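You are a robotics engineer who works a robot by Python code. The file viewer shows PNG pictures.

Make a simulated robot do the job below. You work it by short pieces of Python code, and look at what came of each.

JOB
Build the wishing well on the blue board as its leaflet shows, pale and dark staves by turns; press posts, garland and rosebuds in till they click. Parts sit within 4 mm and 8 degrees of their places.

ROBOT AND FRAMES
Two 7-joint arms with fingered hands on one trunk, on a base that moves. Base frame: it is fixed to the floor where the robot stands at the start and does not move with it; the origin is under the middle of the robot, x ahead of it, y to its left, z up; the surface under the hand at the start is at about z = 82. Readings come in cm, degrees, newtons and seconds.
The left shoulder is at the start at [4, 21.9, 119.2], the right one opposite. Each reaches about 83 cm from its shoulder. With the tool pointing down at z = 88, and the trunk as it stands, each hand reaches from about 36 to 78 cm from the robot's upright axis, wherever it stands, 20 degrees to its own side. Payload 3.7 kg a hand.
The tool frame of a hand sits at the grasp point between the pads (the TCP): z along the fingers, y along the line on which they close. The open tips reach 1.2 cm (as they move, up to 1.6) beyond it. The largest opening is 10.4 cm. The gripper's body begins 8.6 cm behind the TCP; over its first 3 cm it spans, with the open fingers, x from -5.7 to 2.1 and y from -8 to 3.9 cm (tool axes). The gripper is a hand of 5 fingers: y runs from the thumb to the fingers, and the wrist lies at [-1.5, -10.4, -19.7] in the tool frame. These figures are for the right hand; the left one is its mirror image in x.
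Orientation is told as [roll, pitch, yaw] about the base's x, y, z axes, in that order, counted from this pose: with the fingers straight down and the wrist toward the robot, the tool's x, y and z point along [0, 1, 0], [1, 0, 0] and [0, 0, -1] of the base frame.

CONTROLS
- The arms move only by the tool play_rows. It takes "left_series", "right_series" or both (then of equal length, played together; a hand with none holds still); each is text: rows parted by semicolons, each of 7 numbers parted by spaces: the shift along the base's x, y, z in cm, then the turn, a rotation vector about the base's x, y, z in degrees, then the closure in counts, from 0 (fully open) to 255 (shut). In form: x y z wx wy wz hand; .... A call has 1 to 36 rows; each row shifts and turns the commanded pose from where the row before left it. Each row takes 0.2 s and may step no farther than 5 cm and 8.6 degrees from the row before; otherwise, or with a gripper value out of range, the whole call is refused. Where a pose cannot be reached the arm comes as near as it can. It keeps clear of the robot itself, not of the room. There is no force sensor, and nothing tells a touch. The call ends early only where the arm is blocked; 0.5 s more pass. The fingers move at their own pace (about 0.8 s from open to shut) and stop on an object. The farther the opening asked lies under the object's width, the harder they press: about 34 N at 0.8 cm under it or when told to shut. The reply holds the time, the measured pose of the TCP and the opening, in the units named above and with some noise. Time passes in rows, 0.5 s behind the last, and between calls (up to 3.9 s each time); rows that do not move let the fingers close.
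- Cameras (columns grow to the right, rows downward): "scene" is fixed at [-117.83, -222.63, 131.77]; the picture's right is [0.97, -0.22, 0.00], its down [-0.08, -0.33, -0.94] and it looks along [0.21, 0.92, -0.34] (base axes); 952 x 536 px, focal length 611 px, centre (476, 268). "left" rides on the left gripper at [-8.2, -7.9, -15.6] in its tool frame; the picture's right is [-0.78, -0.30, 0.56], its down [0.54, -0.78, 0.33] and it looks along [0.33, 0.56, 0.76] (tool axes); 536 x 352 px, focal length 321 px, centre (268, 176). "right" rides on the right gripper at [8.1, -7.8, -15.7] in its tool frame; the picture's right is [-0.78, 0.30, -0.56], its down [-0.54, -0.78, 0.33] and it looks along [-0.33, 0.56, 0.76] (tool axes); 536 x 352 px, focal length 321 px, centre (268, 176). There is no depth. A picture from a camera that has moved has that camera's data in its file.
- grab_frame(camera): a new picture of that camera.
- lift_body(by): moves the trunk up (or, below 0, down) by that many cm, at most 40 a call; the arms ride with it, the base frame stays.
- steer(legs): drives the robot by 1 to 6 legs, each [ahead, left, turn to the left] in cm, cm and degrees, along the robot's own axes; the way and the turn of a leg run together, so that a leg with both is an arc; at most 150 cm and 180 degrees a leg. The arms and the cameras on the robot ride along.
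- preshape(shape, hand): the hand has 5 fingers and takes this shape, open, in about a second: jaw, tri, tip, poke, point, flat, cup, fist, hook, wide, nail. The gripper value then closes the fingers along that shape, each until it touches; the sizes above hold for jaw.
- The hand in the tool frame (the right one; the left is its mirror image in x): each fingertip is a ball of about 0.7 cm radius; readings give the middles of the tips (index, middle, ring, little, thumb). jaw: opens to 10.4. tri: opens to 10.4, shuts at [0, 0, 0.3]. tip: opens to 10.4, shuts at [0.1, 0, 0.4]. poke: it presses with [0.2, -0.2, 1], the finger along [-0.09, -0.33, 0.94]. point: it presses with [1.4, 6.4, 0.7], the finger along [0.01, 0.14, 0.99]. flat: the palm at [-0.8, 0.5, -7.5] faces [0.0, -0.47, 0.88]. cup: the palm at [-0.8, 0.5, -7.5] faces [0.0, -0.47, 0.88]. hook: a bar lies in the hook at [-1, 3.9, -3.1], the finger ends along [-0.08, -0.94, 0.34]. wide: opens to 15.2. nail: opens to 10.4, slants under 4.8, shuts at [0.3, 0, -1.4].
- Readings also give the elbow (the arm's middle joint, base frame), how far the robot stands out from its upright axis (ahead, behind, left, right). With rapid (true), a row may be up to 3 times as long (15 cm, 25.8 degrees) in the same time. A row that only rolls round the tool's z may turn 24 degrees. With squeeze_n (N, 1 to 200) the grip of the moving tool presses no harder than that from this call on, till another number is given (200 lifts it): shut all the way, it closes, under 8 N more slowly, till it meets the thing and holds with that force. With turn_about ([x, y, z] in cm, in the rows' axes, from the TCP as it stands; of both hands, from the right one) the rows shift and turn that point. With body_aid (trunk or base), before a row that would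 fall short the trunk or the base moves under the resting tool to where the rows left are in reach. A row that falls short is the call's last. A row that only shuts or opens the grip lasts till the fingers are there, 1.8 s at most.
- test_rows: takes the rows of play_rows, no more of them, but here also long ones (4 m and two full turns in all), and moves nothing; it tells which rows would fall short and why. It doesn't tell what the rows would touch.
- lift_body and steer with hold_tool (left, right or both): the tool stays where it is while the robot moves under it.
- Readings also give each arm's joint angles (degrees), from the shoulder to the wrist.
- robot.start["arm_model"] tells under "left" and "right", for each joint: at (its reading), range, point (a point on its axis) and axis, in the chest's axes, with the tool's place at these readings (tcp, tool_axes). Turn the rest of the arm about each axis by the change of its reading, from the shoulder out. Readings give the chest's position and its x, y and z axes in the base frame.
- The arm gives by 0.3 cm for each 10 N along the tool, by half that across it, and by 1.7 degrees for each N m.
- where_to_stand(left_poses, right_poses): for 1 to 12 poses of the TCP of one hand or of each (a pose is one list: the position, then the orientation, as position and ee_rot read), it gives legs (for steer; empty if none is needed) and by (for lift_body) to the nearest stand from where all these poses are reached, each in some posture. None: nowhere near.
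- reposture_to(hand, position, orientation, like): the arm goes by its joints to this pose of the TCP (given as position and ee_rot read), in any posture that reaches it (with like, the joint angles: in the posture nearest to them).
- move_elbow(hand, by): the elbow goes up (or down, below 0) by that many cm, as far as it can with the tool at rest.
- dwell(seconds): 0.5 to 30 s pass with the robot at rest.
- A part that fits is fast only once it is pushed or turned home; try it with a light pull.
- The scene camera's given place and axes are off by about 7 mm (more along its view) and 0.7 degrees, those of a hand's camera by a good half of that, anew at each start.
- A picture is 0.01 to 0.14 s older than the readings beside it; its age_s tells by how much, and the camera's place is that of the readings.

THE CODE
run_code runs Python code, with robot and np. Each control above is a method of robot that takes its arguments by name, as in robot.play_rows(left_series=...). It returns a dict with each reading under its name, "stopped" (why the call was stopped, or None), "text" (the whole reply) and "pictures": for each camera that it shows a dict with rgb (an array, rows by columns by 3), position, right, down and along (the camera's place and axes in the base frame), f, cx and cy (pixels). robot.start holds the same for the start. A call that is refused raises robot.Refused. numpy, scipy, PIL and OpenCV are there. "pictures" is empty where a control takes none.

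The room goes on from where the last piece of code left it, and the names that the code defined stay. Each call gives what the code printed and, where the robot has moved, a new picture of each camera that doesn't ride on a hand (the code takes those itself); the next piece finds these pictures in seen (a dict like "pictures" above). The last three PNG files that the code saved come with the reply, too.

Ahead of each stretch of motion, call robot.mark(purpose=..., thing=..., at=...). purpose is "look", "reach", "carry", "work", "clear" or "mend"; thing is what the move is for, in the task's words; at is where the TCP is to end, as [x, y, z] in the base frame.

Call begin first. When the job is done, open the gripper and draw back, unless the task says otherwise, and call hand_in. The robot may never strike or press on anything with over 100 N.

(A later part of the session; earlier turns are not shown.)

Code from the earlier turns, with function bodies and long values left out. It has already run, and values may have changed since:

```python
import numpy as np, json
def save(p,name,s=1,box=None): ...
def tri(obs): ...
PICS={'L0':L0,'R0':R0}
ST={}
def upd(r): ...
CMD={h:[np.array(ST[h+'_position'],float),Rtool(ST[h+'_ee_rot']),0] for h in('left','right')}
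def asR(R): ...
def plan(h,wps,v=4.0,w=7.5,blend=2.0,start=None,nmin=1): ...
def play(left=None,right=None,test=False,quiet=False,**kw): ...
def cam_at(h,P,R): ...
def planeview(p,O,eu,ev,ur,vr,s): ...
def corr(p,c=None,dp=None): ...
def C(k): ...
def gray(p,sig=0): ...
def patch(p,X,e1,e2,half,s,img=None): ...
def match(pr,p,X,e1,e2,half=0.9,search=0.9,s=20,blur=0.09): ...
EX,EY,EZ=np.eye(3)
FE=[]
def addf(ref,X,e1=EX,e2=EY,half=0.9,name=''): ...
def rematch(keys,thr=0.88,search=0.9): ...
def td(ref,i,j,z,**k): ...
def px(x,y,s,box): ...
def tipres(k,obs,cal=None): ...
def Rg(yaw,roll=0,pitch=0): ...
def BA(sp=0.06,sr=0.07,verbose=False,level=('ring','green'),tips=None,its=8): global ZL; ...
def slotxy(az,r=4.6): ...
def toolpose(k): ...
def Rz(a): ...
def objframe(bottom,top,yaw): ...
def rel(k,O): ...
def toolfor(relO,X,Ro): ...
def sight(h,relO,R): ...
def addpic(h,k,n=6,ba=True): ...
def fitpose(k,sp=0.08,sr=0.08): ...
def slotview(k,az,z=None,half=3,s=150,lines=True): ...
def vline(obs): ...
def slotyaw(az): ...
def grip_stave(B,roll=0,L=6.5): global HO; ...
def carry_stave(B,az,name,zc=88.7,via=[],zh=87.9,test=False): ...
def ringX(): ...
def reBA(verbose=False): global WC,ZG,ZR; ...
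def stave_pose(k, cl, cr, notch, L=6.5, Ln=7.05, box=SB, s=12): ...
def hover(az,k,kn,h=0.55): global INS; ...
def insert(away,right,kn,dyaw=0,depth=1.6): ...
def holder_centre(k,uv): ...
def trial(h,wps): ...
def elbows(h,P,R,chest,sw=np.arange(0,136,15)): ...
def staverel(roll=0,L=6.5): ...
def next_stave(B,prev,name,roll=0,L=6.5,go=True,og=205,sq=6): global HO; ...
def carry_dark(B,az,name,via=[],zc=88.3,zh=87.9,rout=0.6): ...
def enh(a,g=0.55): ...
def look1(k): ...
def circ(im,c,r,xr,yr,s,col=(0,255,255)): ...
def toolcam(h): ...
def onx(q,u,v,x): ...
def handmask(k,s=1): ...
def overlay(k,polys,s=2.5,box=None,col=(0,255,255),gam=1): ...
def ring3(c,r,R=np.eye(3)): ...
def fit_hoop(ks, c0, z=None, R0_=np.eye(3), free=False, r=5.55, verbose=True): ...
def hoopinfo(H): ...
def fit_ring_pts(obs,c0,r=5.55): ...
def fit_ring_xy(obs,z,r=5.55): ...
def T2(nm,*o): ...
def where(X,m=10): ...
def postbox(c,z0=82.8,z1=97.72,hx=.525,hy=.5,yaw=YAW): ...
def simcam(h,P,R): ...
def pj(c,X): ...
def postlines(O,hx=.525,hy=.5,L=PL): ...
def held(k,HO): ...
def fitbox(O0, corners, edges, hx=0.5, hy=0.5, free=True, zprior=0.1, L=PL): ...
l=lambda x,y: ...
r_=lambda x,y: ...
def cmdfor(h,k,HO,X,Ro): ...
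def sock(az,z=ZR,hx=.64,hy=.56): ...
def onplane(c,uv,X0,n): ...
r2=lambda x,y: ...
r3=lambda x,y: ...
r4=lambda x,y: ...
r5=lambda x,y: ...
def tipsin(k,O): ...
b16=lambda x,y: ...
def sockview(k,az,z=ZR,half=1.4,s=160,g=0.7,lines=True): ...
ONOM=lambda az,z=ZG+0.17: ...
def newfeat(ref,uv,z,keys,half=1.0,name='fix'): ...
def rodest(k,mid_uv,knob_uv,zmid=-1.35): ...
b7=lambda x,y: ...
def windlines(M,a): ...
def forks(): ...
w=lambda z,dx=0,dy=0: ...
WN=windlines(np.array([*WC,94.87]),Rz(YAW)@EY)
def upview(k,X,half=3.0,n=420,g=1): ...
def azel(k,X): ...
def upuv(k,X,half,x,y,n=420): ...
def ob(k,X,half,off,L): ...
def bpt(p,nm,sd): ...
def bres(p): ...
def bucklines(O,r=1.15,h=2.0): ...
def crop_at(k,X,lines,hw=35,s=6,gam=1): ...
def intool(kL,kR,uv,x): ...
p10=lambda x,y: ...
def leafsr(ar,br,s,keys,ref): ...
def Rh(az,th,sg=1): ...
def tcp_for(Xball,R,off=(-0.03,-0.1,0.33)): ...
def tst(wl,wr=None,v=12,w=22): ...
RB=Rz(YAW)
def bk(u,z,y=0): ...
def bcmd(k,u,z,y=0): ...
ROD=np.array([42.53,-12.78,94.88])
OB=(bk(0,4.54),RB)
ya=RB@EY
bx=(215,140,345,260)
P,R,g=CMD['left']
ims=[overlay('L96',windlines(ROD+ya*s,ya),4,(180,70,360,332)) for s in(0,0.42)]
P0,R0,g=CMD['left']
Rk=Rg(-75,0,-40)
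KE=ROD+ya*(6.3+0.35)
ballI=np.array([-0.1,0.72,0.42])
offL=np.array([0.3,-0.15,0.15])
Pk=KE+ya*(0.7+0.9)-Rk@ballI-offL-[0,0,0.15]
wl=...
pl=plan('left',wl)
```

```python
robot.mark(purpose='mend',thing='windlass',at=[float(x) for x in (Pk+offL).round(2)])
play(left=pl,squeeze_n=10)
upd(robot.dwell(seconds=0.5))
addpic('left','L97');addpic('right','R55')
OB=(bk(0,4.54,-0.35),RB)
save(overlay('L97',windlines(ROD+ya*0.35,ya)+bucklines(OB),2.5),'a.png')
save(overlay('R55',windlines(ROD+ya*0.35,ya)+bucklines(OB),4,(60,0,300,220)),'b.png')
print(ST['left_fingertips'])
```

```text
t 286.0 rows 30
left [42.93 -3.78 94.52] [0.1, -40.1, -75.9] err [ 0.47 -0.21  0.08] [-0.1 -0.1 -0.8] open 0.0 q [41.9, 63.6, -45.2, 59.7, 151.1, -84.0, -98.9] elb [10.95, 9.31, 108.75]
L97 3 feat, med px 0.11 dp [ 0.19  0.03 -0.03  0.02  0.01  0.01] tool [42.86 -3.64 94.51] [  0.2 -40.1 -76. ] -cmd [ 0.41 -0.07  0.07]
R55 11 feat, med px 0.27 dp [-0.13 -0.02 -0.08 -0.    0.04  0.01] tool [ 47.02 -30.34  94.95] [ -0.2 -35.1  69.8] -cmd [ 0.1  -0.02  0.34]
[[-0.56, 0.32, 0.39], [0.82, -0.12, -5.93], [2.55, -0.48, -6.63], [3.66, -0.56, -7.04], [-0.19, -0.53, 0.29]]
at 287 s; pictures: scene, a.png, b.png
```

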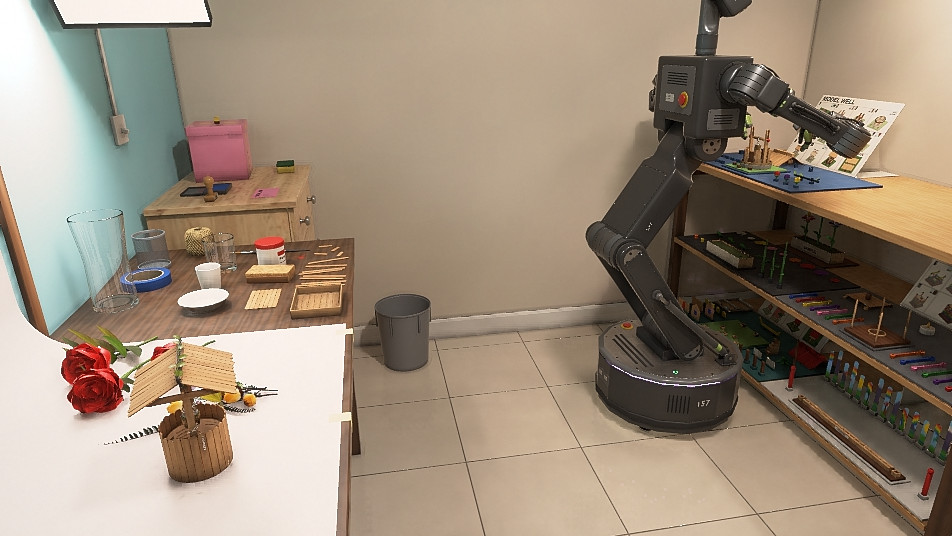

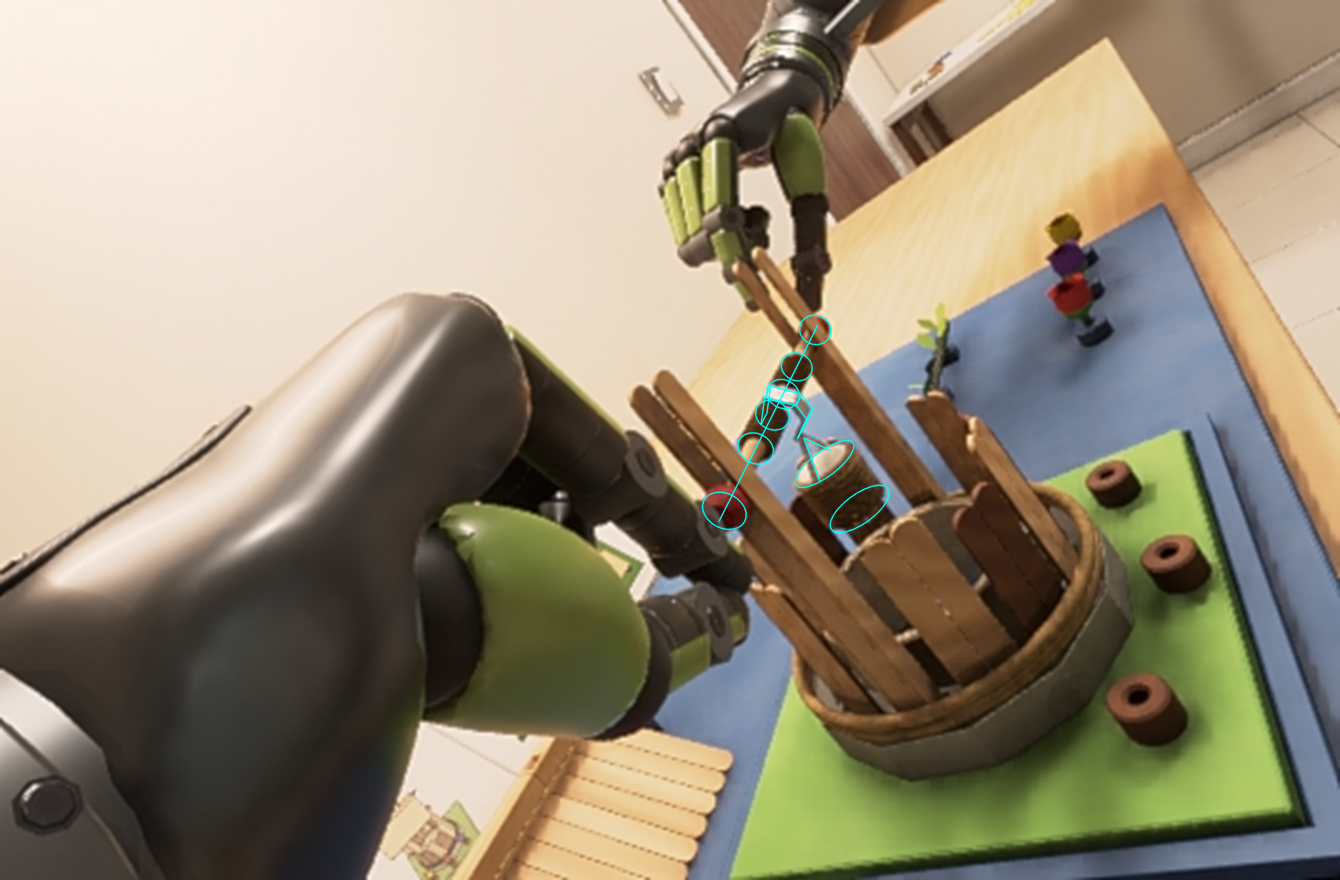

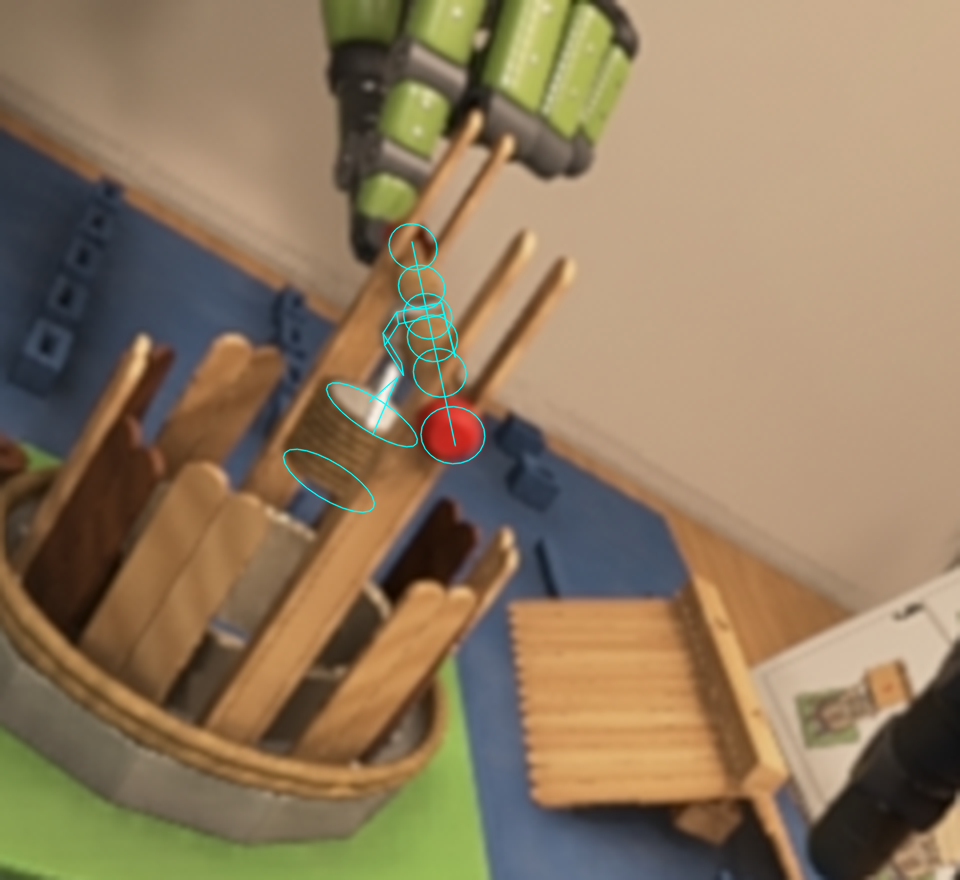

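```python
Pa,Ra=toolpose('L97');b=Pa+Ra@np.array([-0.56,0.32,0.39]);print(b,KE)
tgt=KE+ya*(0.7-0.1)-[0,0,0.25]
d=tgt-b;print(d)
P,R,g=CMD['left']
side=d-ya*(d@ya)
play(left=plan('left',[(P+side+ya*(d@ya)*0.45,R,None,0.6),(P+d,R,None,0.3)],blend=1))
upd(robot.dwell(seconds=0.5))
addpic('left','L98');addpic('right','R56')
bx=(250,100,380,250)
save(np.hstack([overlay(k,windlines(ROD+ya*0.35,ya),6,bx,gam=0.7) for k in('L97','L98')]),'a.png')
save(np.hstack([overlay(k,windlines(ROD+ya*0.35,ya),7,(125,20,215,130),gam=0.7) for k in('R55','R56')]),'b.png')
```

```text
[42.4431416  -4.25415598 94.4191848 ] [42.8084731  -6.13583318 94.88      ]
[ 0.39045689 -1.28220351  0.2108152 ]
t 288.0 rows 5
left [43.3  -5.09 94.67] [0.0, -40.1, -75.9] err [ 0.45 -0.24  0.02] [-0.1 -0.  -0.9] open 0.0 q [37.4, 60.7, -35.8, 61.9, 144.9, -83.6, -95.0] elb [10.98, 8.7, 107.01]
L98 4 feat, med px 0.19 dp [ 0.04 -0.02 -0.03  0.01  0.01 -0.1 ] tool [43.2  -4.95 94.73] [  0.1 -40.1 -75.9] -cmd [ 0.35 -0.1   0.08]
R56 11 feat, med px 0.24 dp [-0.13 -0.01 -0.09 -0.02  0.04  0.  ] tool [ 47.02 -30.33  94.94] [ -0.2 -35.1  69.8] -cmd [ 0.1  -0.01  0.33]
at 288 s; pictures: scene, a.png, b.png
```

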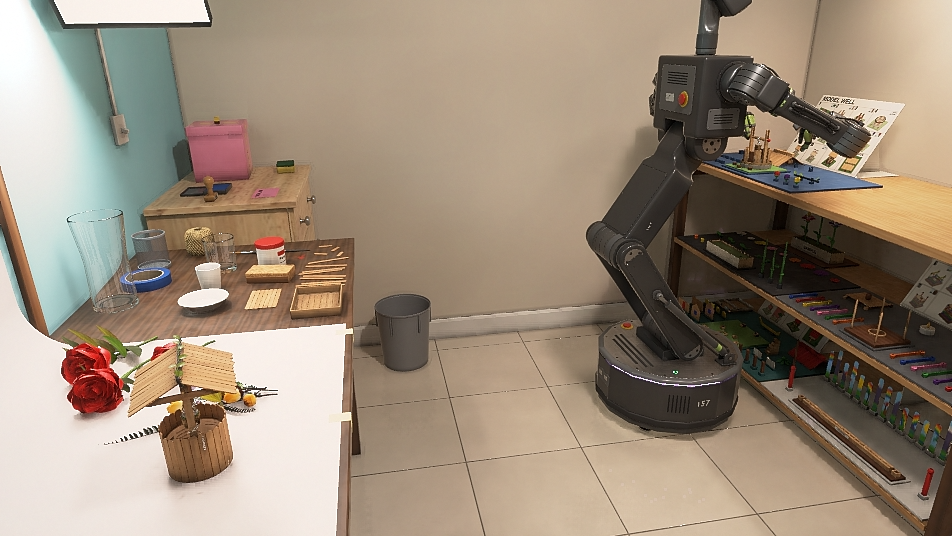

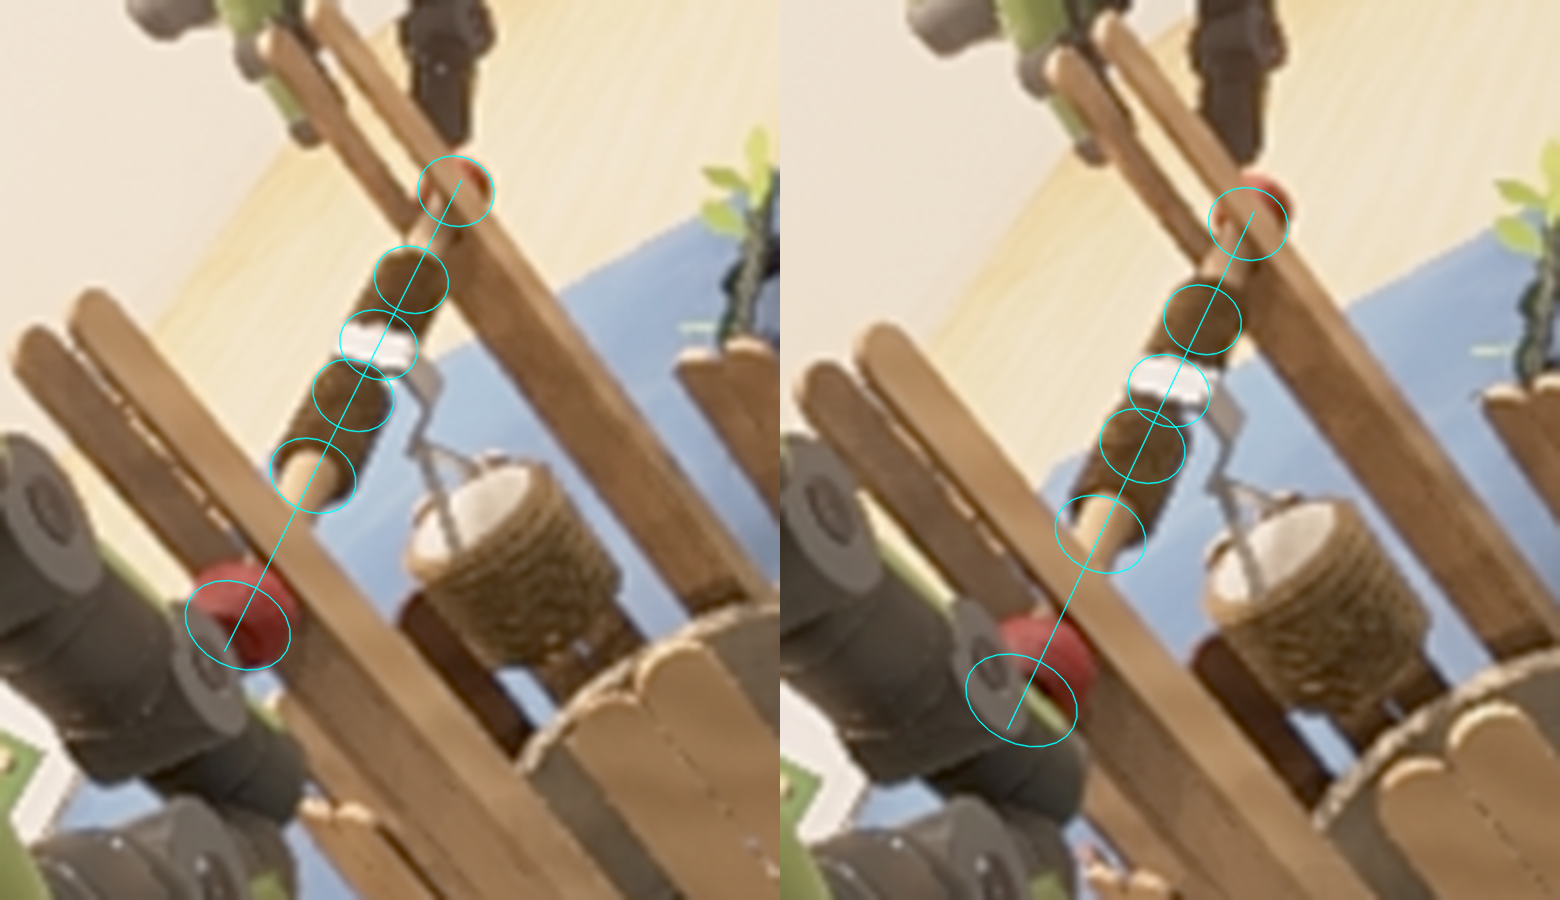

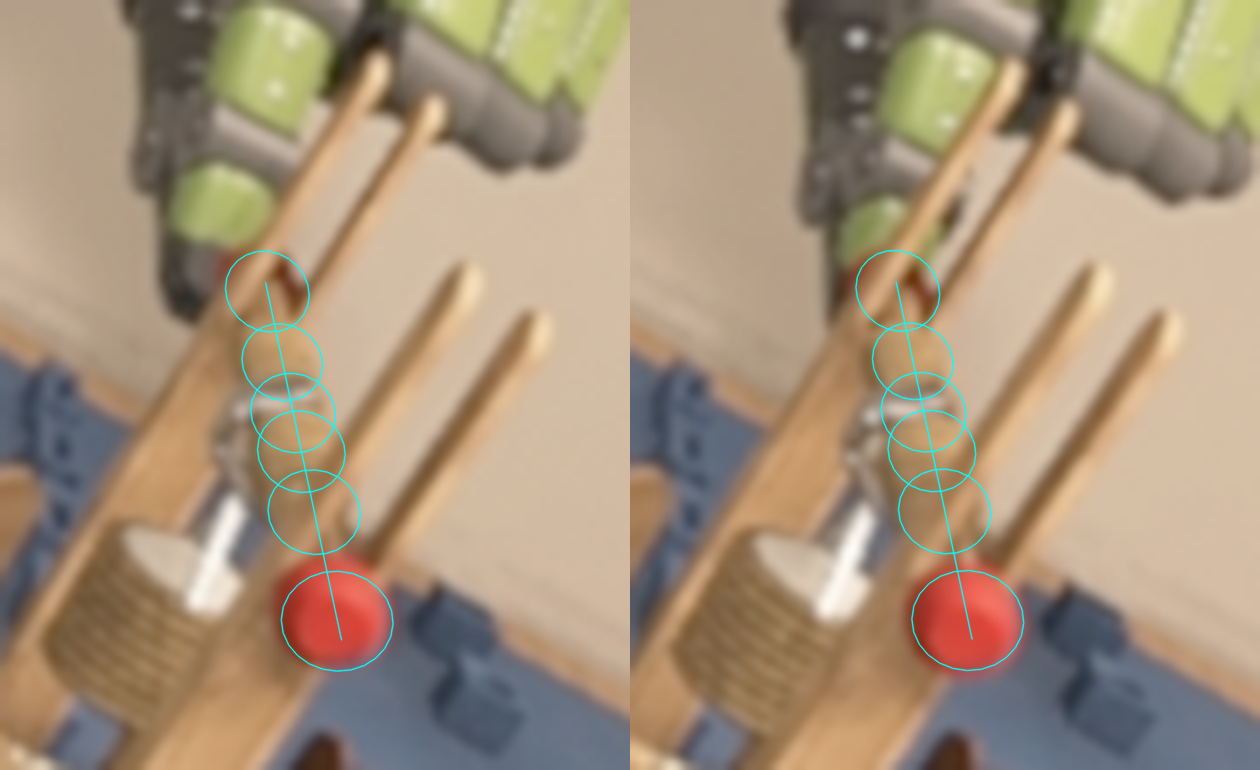

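```python
for X in[(35.5,-33.2,86),(35.5,-38.7,86),(35.5,-44.2,86)]: print(where(X,15))
for X in[(36.7,-7.4,85),(35.1,-12.4,85),(36.3,-17.6,85)]: print(where(X,15))
```

```text
R1(84,246 d33) L11(492,73 d23) L12(484,58 d23) L13(486,41 d21) R11(38,19 d17) L97(431,113 d40) L98(436,116 d39)
R1(132,269 d35) L11(494,16 d25) L97(427,100 d44) L98(431,102 d43)
R1(176,290 d37) L97(424,89 d49) L98(428,91 d48)
L3(408,291 d24) L3b(407,291 d24) L9(474,228 d20) L10(474,230 d20) L14(272,334 d27) L15(252,334 d25) L16(238,333 d23) L17(263,336 d25) L18(262,335 d26) L19(260,236 d31) L20(244,225 d31) L21(232,220 d29) L22(293,302 d26) L23(275,281 d26) L24(263,276 d24) L25(392,292 d22) L26(376,296 d21) L27(371,292 d19) L35(258,269 d29) L36(247,269 d27) L37(237,266 d26) L38(332,307 d24) L39(319,308 d22) L39b(319,308 d22) L39c(320,309 d22) L40(309,306 d20) L41(465,169 d26) L42(465,170 d26) R12(172,168 d25) L43(465,170 d26) R13(190,160 d24) L44(465,170 d26) R14(179,101 d34) L45(465,170 d26) R15(179,101 d34) L46(465,170 d26) R16(58,110 d32) R17(58,110 d32) R18(58,111 d32) R19(58,111 d32) R20(58,111 d32) R21(58,111 d32) R22(58,111 d32) R23(58,111 d32) R24(58,111 d32) R25(58,111 d32) R26(58,111 d32) R27(58,111 d32) R28(58,111 d32) R29(58,111 d32) R30(58,111 d32) R31(58,110 d32) R32(58,111 d32) L65(403,335 d30) R33(58,110 d32) R34(58,110 d32) R35(58,110 d32) R36(58,110 d32) R37(58,111 d32) R38(58,110 d32) R39(58,110 d32) R40(58,110 d32) R41(58,110 d32) R42(58,110 d32) R43(59,111 d32) R44(58,110 d32) R45(58,110 d32) R46(58,110 d32) R47(59,110 d32) R48(57,111 d32) R49(57,110 d32) L92(222,240 d27) R50(57,110 d32) L93(203,247 d27) R51(57,110 d32) L94(191,245 d26) R52(57,110 d32) L95(190,242 d26) R53(57,110 d32) L96(188,240 d26) R54(57,110 d32) L97(458,273 d20) R55(57,110 d32) L98(469,290 d19) R56(58,110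 d32)
L3(482,270 d22) L3b(480,270 d22) L19(279,284 d28) L20(260,273 d27) L21(246,271 d25) L22(353,304 d24) L23(331,304 d23) L24(323,300 d20) L25(420,225 d23) L26(410,226 d22) L27(407,216 d20) L35(302,297 d25) L36(291,299 d23) L37(282,299 d22) L38(389,266 d22) L39(380,263 d21) L39b(380,263 d21) L39c(381,265 d21) L40(374,258 d19) L41(501,115 d26) L42(501,116 d26) R12(122,211 d22) L43(501,116 d26) R13(138,206 d21) L44(501,116 d26) R14(153,133 d31) L45(501,116 d26) R15(153,133 d31) L46(501,116 d26) R16(30,127 d27) R17(30,127 d27) R18(30,128 d27) R19(30,128 d27) R20(30,128 d27) R21(30,128 d27) R22(30,128 d27) R23(30,128 d27) R24(30,128 d27) R25(30,128 d27) R26(30,128 d27) R27(30,128 d27) R28(30,128 d27) R29(30,128 d27) R30(31,128 d27) R31(30,127 d27) R32(30,128 d27) L65(464,330 d28) R33(30,127 d27) R34(30,127 d27) R35(30,127 d27) R36(30,127 d27) R37(31,128 d27) R38(30,127 d27) R39(30,127 d27) R40(30,127 d27) R41(30,127 d27) R42(30,127 d27) R43(31,128 d27) R44(31,127 d27) R45(30,127 d27) R46(30,127 d27) R47(31,127 d27) R48(29,128 d27) R49(29,128 d27) L92(221,303 d24) R50(29,128 d27) L93(199,313 d24) R51(29,127 d27) L94(186,313 d22) R52(29,127 d27) L95(184,310 d22) R53(29,127 d27) L96(182,307 d23) R54(29,128 d27) L97(469,217 d23) R55(29,128 d27) L98(480,229 d22) R56(29,128 d27)
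R0(63,314 d31) L11(468,287 d20) L12(453,276 d19) L13(452,276 d17) L19(326,318 d24) L20(305,309 d23) L21(292,310 d22) L22(414,265 d22) L23(406,287 d20) L24(406,282 d18) L25(407,163 d26) L26(401,163 d24) L27(398,150 d23) L30(492,333 d16) L31(496,336 d14) L35(367,293 d22) L36(360,295 d21) L37(356,294 d19) L38(416,199 d23) L39(411,191 d22) L39b(411,191 d22) L39c(412,193 d22) L40(407,182 d20) L41(496,61 d27) L42(496,62 d27) R12(98,291 d20) L43(496,62 d27) R13(115,292 d18) L44(497,61 d27) R14(152,184 d29) L45(497,62 d27) R15(152,184 d29) L46(497,62 d27) R16(35,167 d24) R17(35,167 d24) L49(421,330 d31) R18(35,167 d24) R19(35,168 d24) R20(35,167 d24) R21(35,168 d24) R22(35,168 d24) L54(396,331 d25) R23(35,168 d24) R24(35,168 d24) R25(35,168 d24) R26(35,167 d24) R27(35,168 d24) R28(35,168 d24) L60(387,335 d23) R29(35,168 d24) L61(387,336 d23) R30(36,168 d24) L62(389,335 d24) R31(34,167 d24) R32(35,168 d24) L65(513,290 d27) R33(35,167 d24) L66(519,293 d21) R34(34,167 d24) L67(520,291 d21) L68(517,291 d21) L69(517,291 d21) R35(35,167 d24) L70(516,288 d21) R36(34,167 d24) L71(520,289 d20) R37(36,167 d24) L72(519,288 d20) R38(35,167 d24) R39(35,167 d24) L81(457,316 d24) R40(34,167 d24) L82(455,316 d23) R41(35,167 d24) L83(456,318 d22) R42(34,167 d24) L84(453,324 d20) R43(36,167 d24) L85(452,321 d22) R44(35,167 d24) R45(35,167 d24) R46(35,166 d24) R47(35,167 d24) R48(34,168 d24) R49(34,167 d24) R50(34,168 d24) R51(34,167 d24) R52(34,167 d24) R53(34,167 d24) R54(34,167 d24) L97(444,187 d28) R55(34,168 d24) L98(451,195 d27) R56(34,167 d24)
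at 288 s; pictures: none, as the robot has not moved
```

```python
XR=np.array([35.5,-33.2,85.3])
ims=[upview(k,XR,3.0,420,0.7) for k in('R1','L11','L12','L13','R11','L97','L98','R8')]
save(np.vstack([np.hstack(ims[:4]),np.hstack(ims[4:])]),'a.png')
HN=[(36.7,-7.4,85),(35.1,-12.4,85),(36.3,-17.6,85)]
rows=[]
for X,ks in zip(HN,[('L98','L27','L40','L46','R13'),('L98','L27','L40','L46','R13'),('L98','L27','L40','L13','R13')]):
    rows.append(np.hstack([upview(k,X,1.6,320,0.7) for k in ks]))
save(np.vstack(rows),'b.png')
print([ (f['name'],f['X'].round(2),len(f['obs'])) for f in FE if f['name']=='bud'])
```

```text
[('bud', array([37.22, -7.  , 81.41]), 7), ('bud', array([ 35.6 , -12.81,  79.39]), 2)]
at 288 s; pictures: a.png, b.png
```

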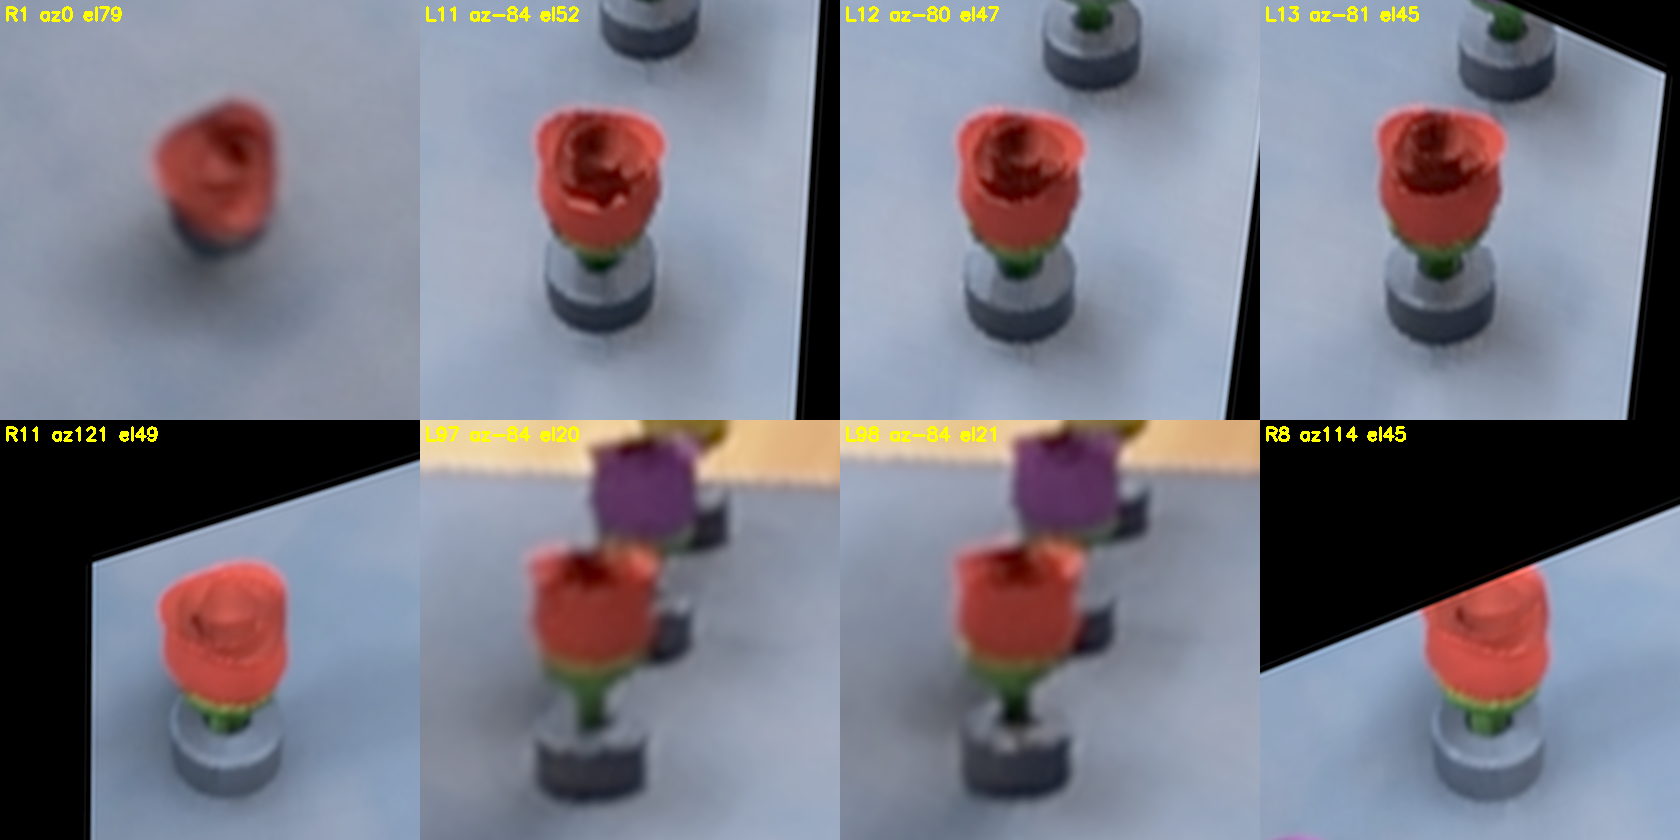

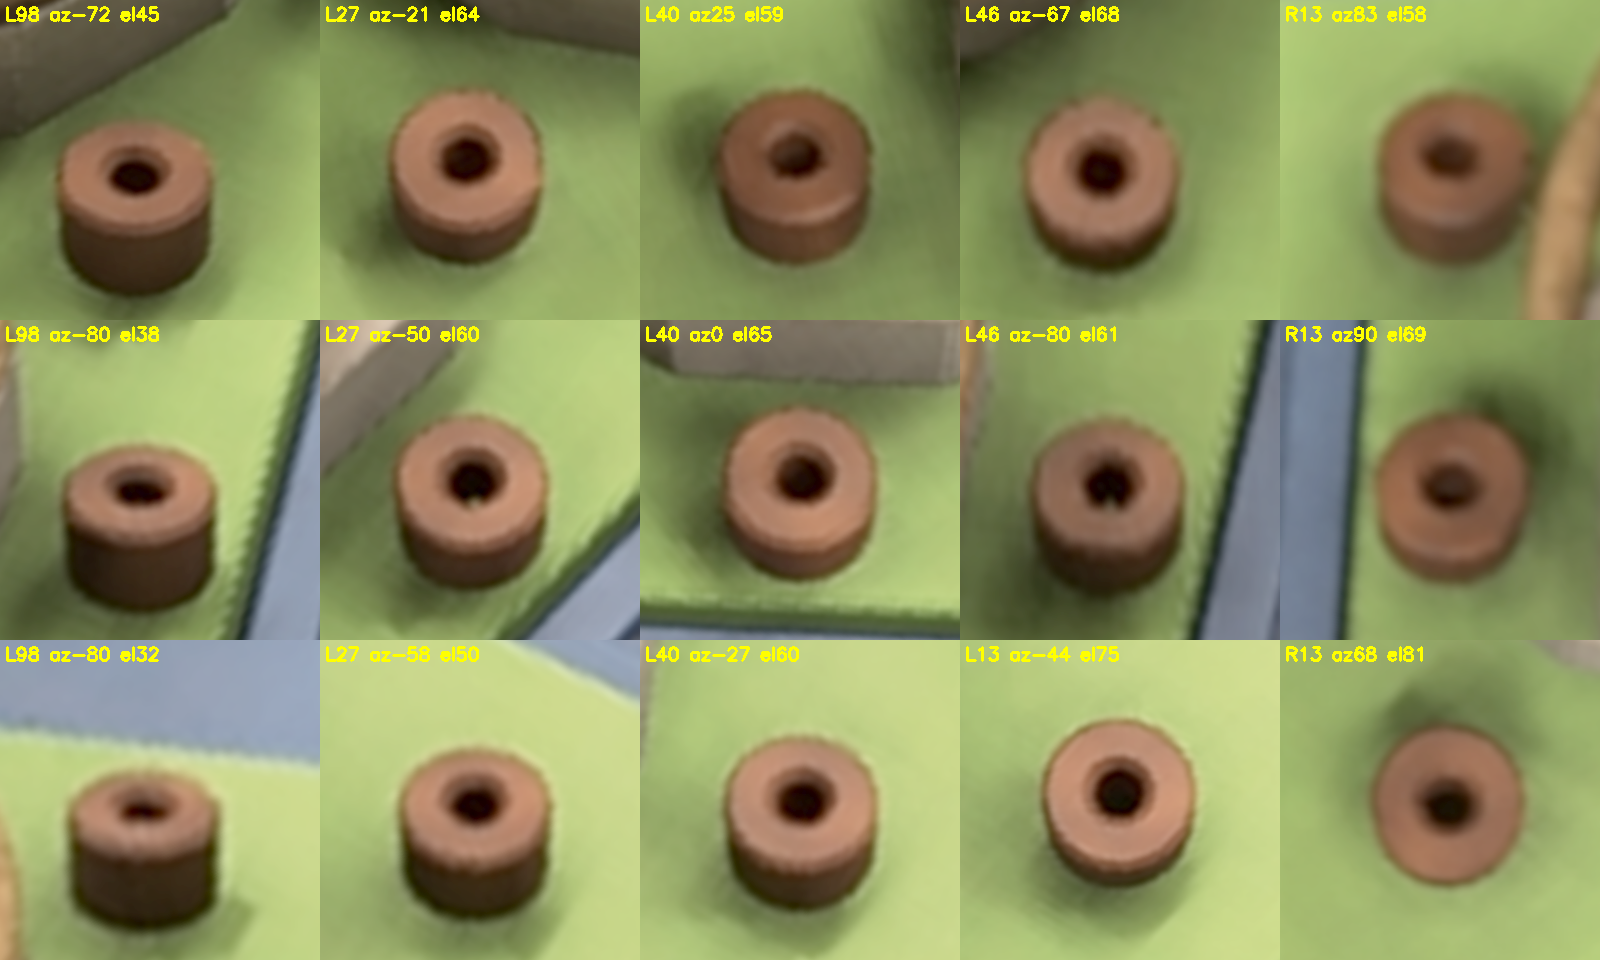

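```python
obsH=[[('L98',135,172),('L27',467-320,155),('L40',796-640,152),('L46',1102-960,168),('R13',1452-1280,153)],
[('L98',141,486-320),('L27',471-320,478-320),('L40',803-640,475-320),('L46',1109-960,481-320),('R13',1451-1280,482-320)],
[('L98',144,805-640),('L27',475-320,799-640),('L40',803-640,797-640),('L13',1119-960,790-640),('R13',1448-1280,802-640)]]
HOLD=[]
for X,ob in zip(HN,obsH):
    Y,e=tri([(C(k),*upuv(k,X,1.6,x,y,320)) for k,x,y in ob]);HOLD.append(Y);print(Y.round(2),np.round(e,1).tolist(),np.hypot(*(Y[:2]-[42.42,-12.78])).round(2))
# red bud: pot top centre, head centre
pot=[('L11',600-420,268),('L13',1440-1260,275),('R11',226,728-420),('L98',1016-840,735-420),('R8',1488-1260,730-420)]
Y,e=tri([(C(k),*upuv(k,XR,3.0,x,y,420)) for k,x,y in pot]);print('pot',Y.round(2),np.round(e,1).tolist());POT_R=Y
top=[('R1',218,160),('L11',600-420,157),('L13',1440-1260,150),('R11',224,610-420),('L98',1018-840,565-420)]
Y,e=tri([(C(k),*upuv(k,XR,3.0,x,y,420)) for k,x,y in top]);print('top',Y.round(2),np.round(e,1).tolist())
def circ(c,r,a=EZ):
    a=np.array(a,float);a/=np.linalg.norm(a);e1=np.cross(a,EX);e1/=np.linalg.norm(e1);e2=np.cross(a,e1);t=np.linspace(0,2*np.pi,33)
    return np.array(c)+r*(np.outer(np.cos(t),e1)+np.outer(np.sin(t),e2))
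save(np.hstack([overlay('R1',[],4,(50,200,220,330)),overlay('L98',[],8,(400,70,485,135))]),'a.png')
save(PICS['R8'],'b.png',2)
```

```text
[36.86 -7.29 84.89] [[1.1, -0.5], [-0.2, 0.5], [-0.4, -0.3], [-0.1, 0.0], [0.1, 0.4]] 7.82
[ 35.23 -12.41  84.9 ] [[1.0, -0.4], [-0.1, -0.1], [-0.6, 0.0], [-0.2, 0.2], [0.1, 0.4]] 7.2
[ 36.41 -17.66  84.88] [[0.8, -0.3], [-0.1, 0.0], [-0.5, -0.1], [-0.1, 0.4], [0.3, 0.7]] 7.75
pot [ 35.96 -33.43  83.56] [[0.1, -0.5], [0.5, 0.2], [0.7, 0.3], [0.4, -0.3], [1.0, 0.6]]
top [ 35.96 -33.39  86.22] [[0.2, 1.0], [-0.3, 0.1], [0.0, 0.3], [2.3, 0.1], [0.1, -0.2]]
at 288 s; pictures: a.png, b.png
```

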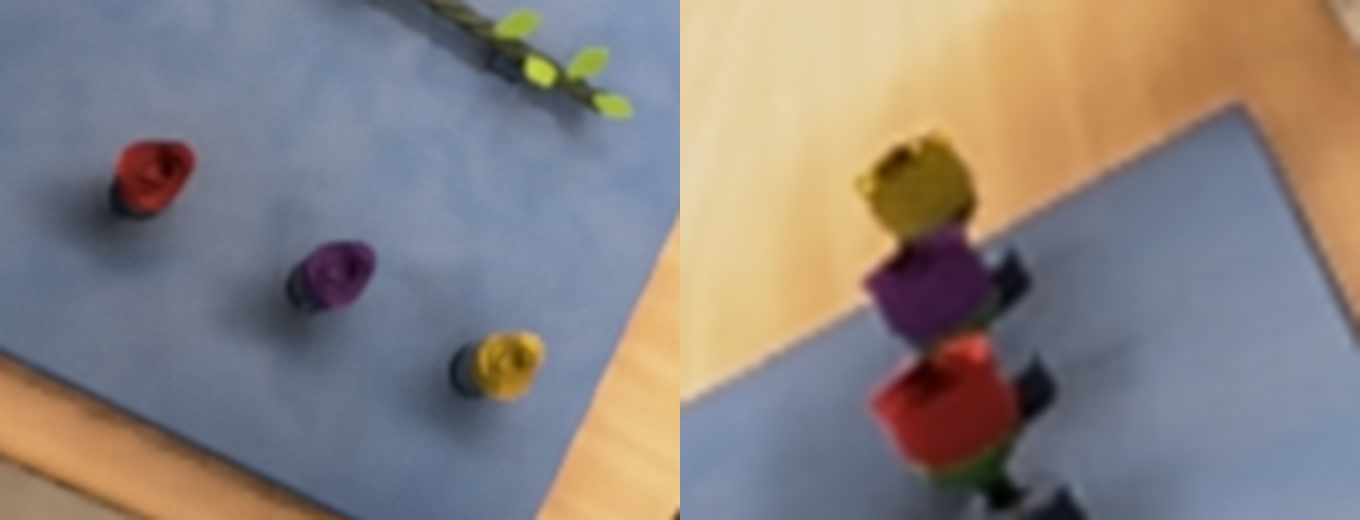

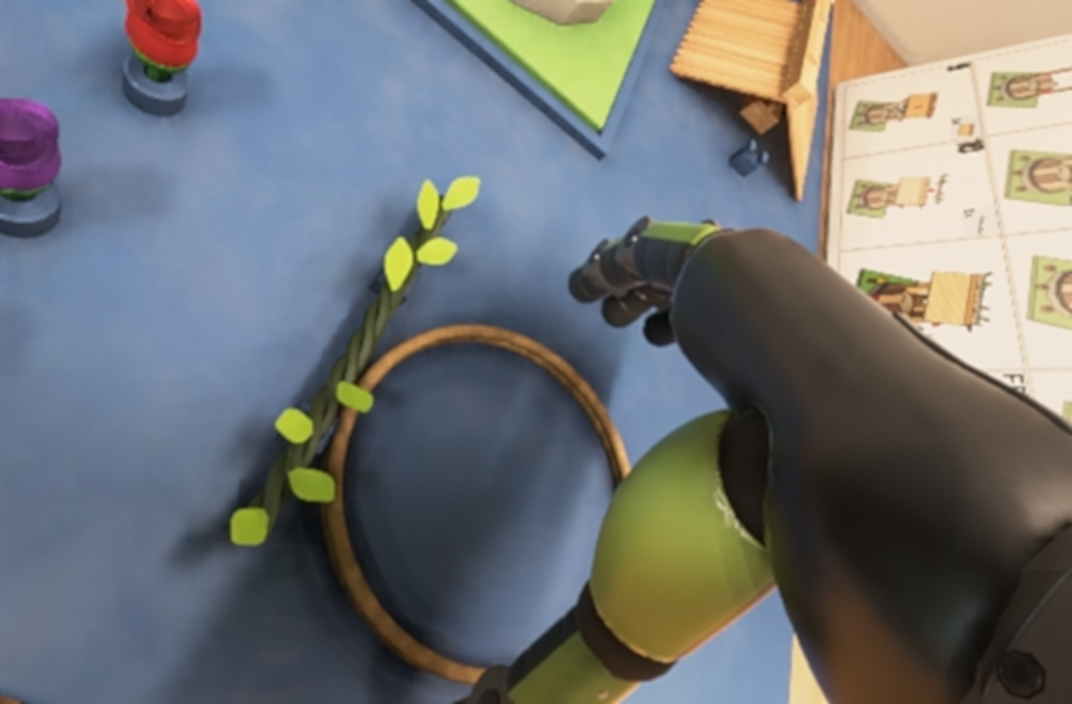

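```python
lf=[f for f in FE if f['name']=='leaf'];XL=np.array([f['X'] for f in lf]);c0=XL.mean(0);U,S,Vt=np.linalg.svd(XL-c0);n=Vt[2]*np.sign(-Vt[2][0]);print(len(lf),c0,n,XL.min(0),XL.max(0))
eu=np.cross(EZ,n);eu/=np.linalg.norm(eu);ev=np.cross(n,eu);print(eu,ev)
print(where(c0+eu*8-ev*5,20))
```

```text
133 [ 75.13822237 -13.58776665  92.3924917 ] [-0.85453966  0.0622158   0.51564635] [ 65.02008178 -35.1058911   81.72256342] [ 89.84938362   5.15911509 105.53951752]
[-0.07261401 -0.99736012  0.        ] [ 0.5142851  -0.03744315  0.85680152]
R0(236,92 d50) L11(143,191 d41) L12(139,184 d41) L13(125,180 d39) L25(146,147 d47) L26(153,150 d48) L27(142,143 d46) L29(210,103 d40) L30(202,94 d40) L31(190,85 d38) L38(204,55 d46) L39(199,52 d45) L39b(199,52 d45) L39c(201,54 d46) L40(192,44 d44) L41(216,44 d48) R3(409,44 d37) R4(428,28 d35) R5(411,42 d37) R6(398,51 d38) R7(416,136 d36) L42(216,44 d48) R8(477,165 d35) R9(498,159 d33) R10(488,152 d33) R11(448,171 d35) L43(216,44 d48) L44(216,44 d48) R14(419,284 d42) L45(216,44 d48) R15(419,284 d42) L46(216,44 d48) R16(344,264 d43) R17(344,264 d43) L49(294,76 d48) R18(344,263 d43) L50(279,46 d42) R19(344,263 d43) L51(284,46 d42) R20(344,263 d43) L52(283,52 d43) R21(344,263 d43) L53(283,52 d43) R22(344,263 d43) L54(265,44 d42) R23(344,263 d43) L55(265,45 d42) R24(344,263 d43) L56(261,42 d41) R25(344,263 d43) L57(262,41 d41) R26(344,263 d43) L58(262,42 d41) R27(344,263 d43) L59(260,39 d41) R28(344,263 d43) L60(254,33 d40) R29(344,263 d43) L61(254,33 d40) R30(344,264 d43) L62(256,35 d41) R31(344,263 d43) R32(344,264 d43) L65(341,29 d44) R33(344,263 d43) R34(344,263 d43) R35(344,263 d43) R36(344,263 d43) R37(344,264 d43) R38(344,263 d43) R39(344,264 d43) R40(344,263 d43) R41(344,263 d43) R42(344,263 d43) R43(344,264 d43) R44(344,263 d43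) R45(344,263 d43) R46(344,263 d43) R47(344,263 d43) R48(344,264 d43) R49(344,264 d43) R50(344,264 d43) R51(344,264 d43) R52(344,264 d43) R53(344,263 d43) R54(344,264 d43) L97(200,254 d50) R55(344,264 d43) L98(198,260 d49) R56(344,264 d43)
at 288 s; pictures: none, as the robot has not moved
```

```python
for k,nm in(('L31','a.png'),('L13','b.png'),('L86','c.png')):
    save(planeview(C(k),c0,eu,ev,(-22,26),(-13,17),30),nm)
```

```text
at 288 s; pictures: a.png, b.png, c.png
```

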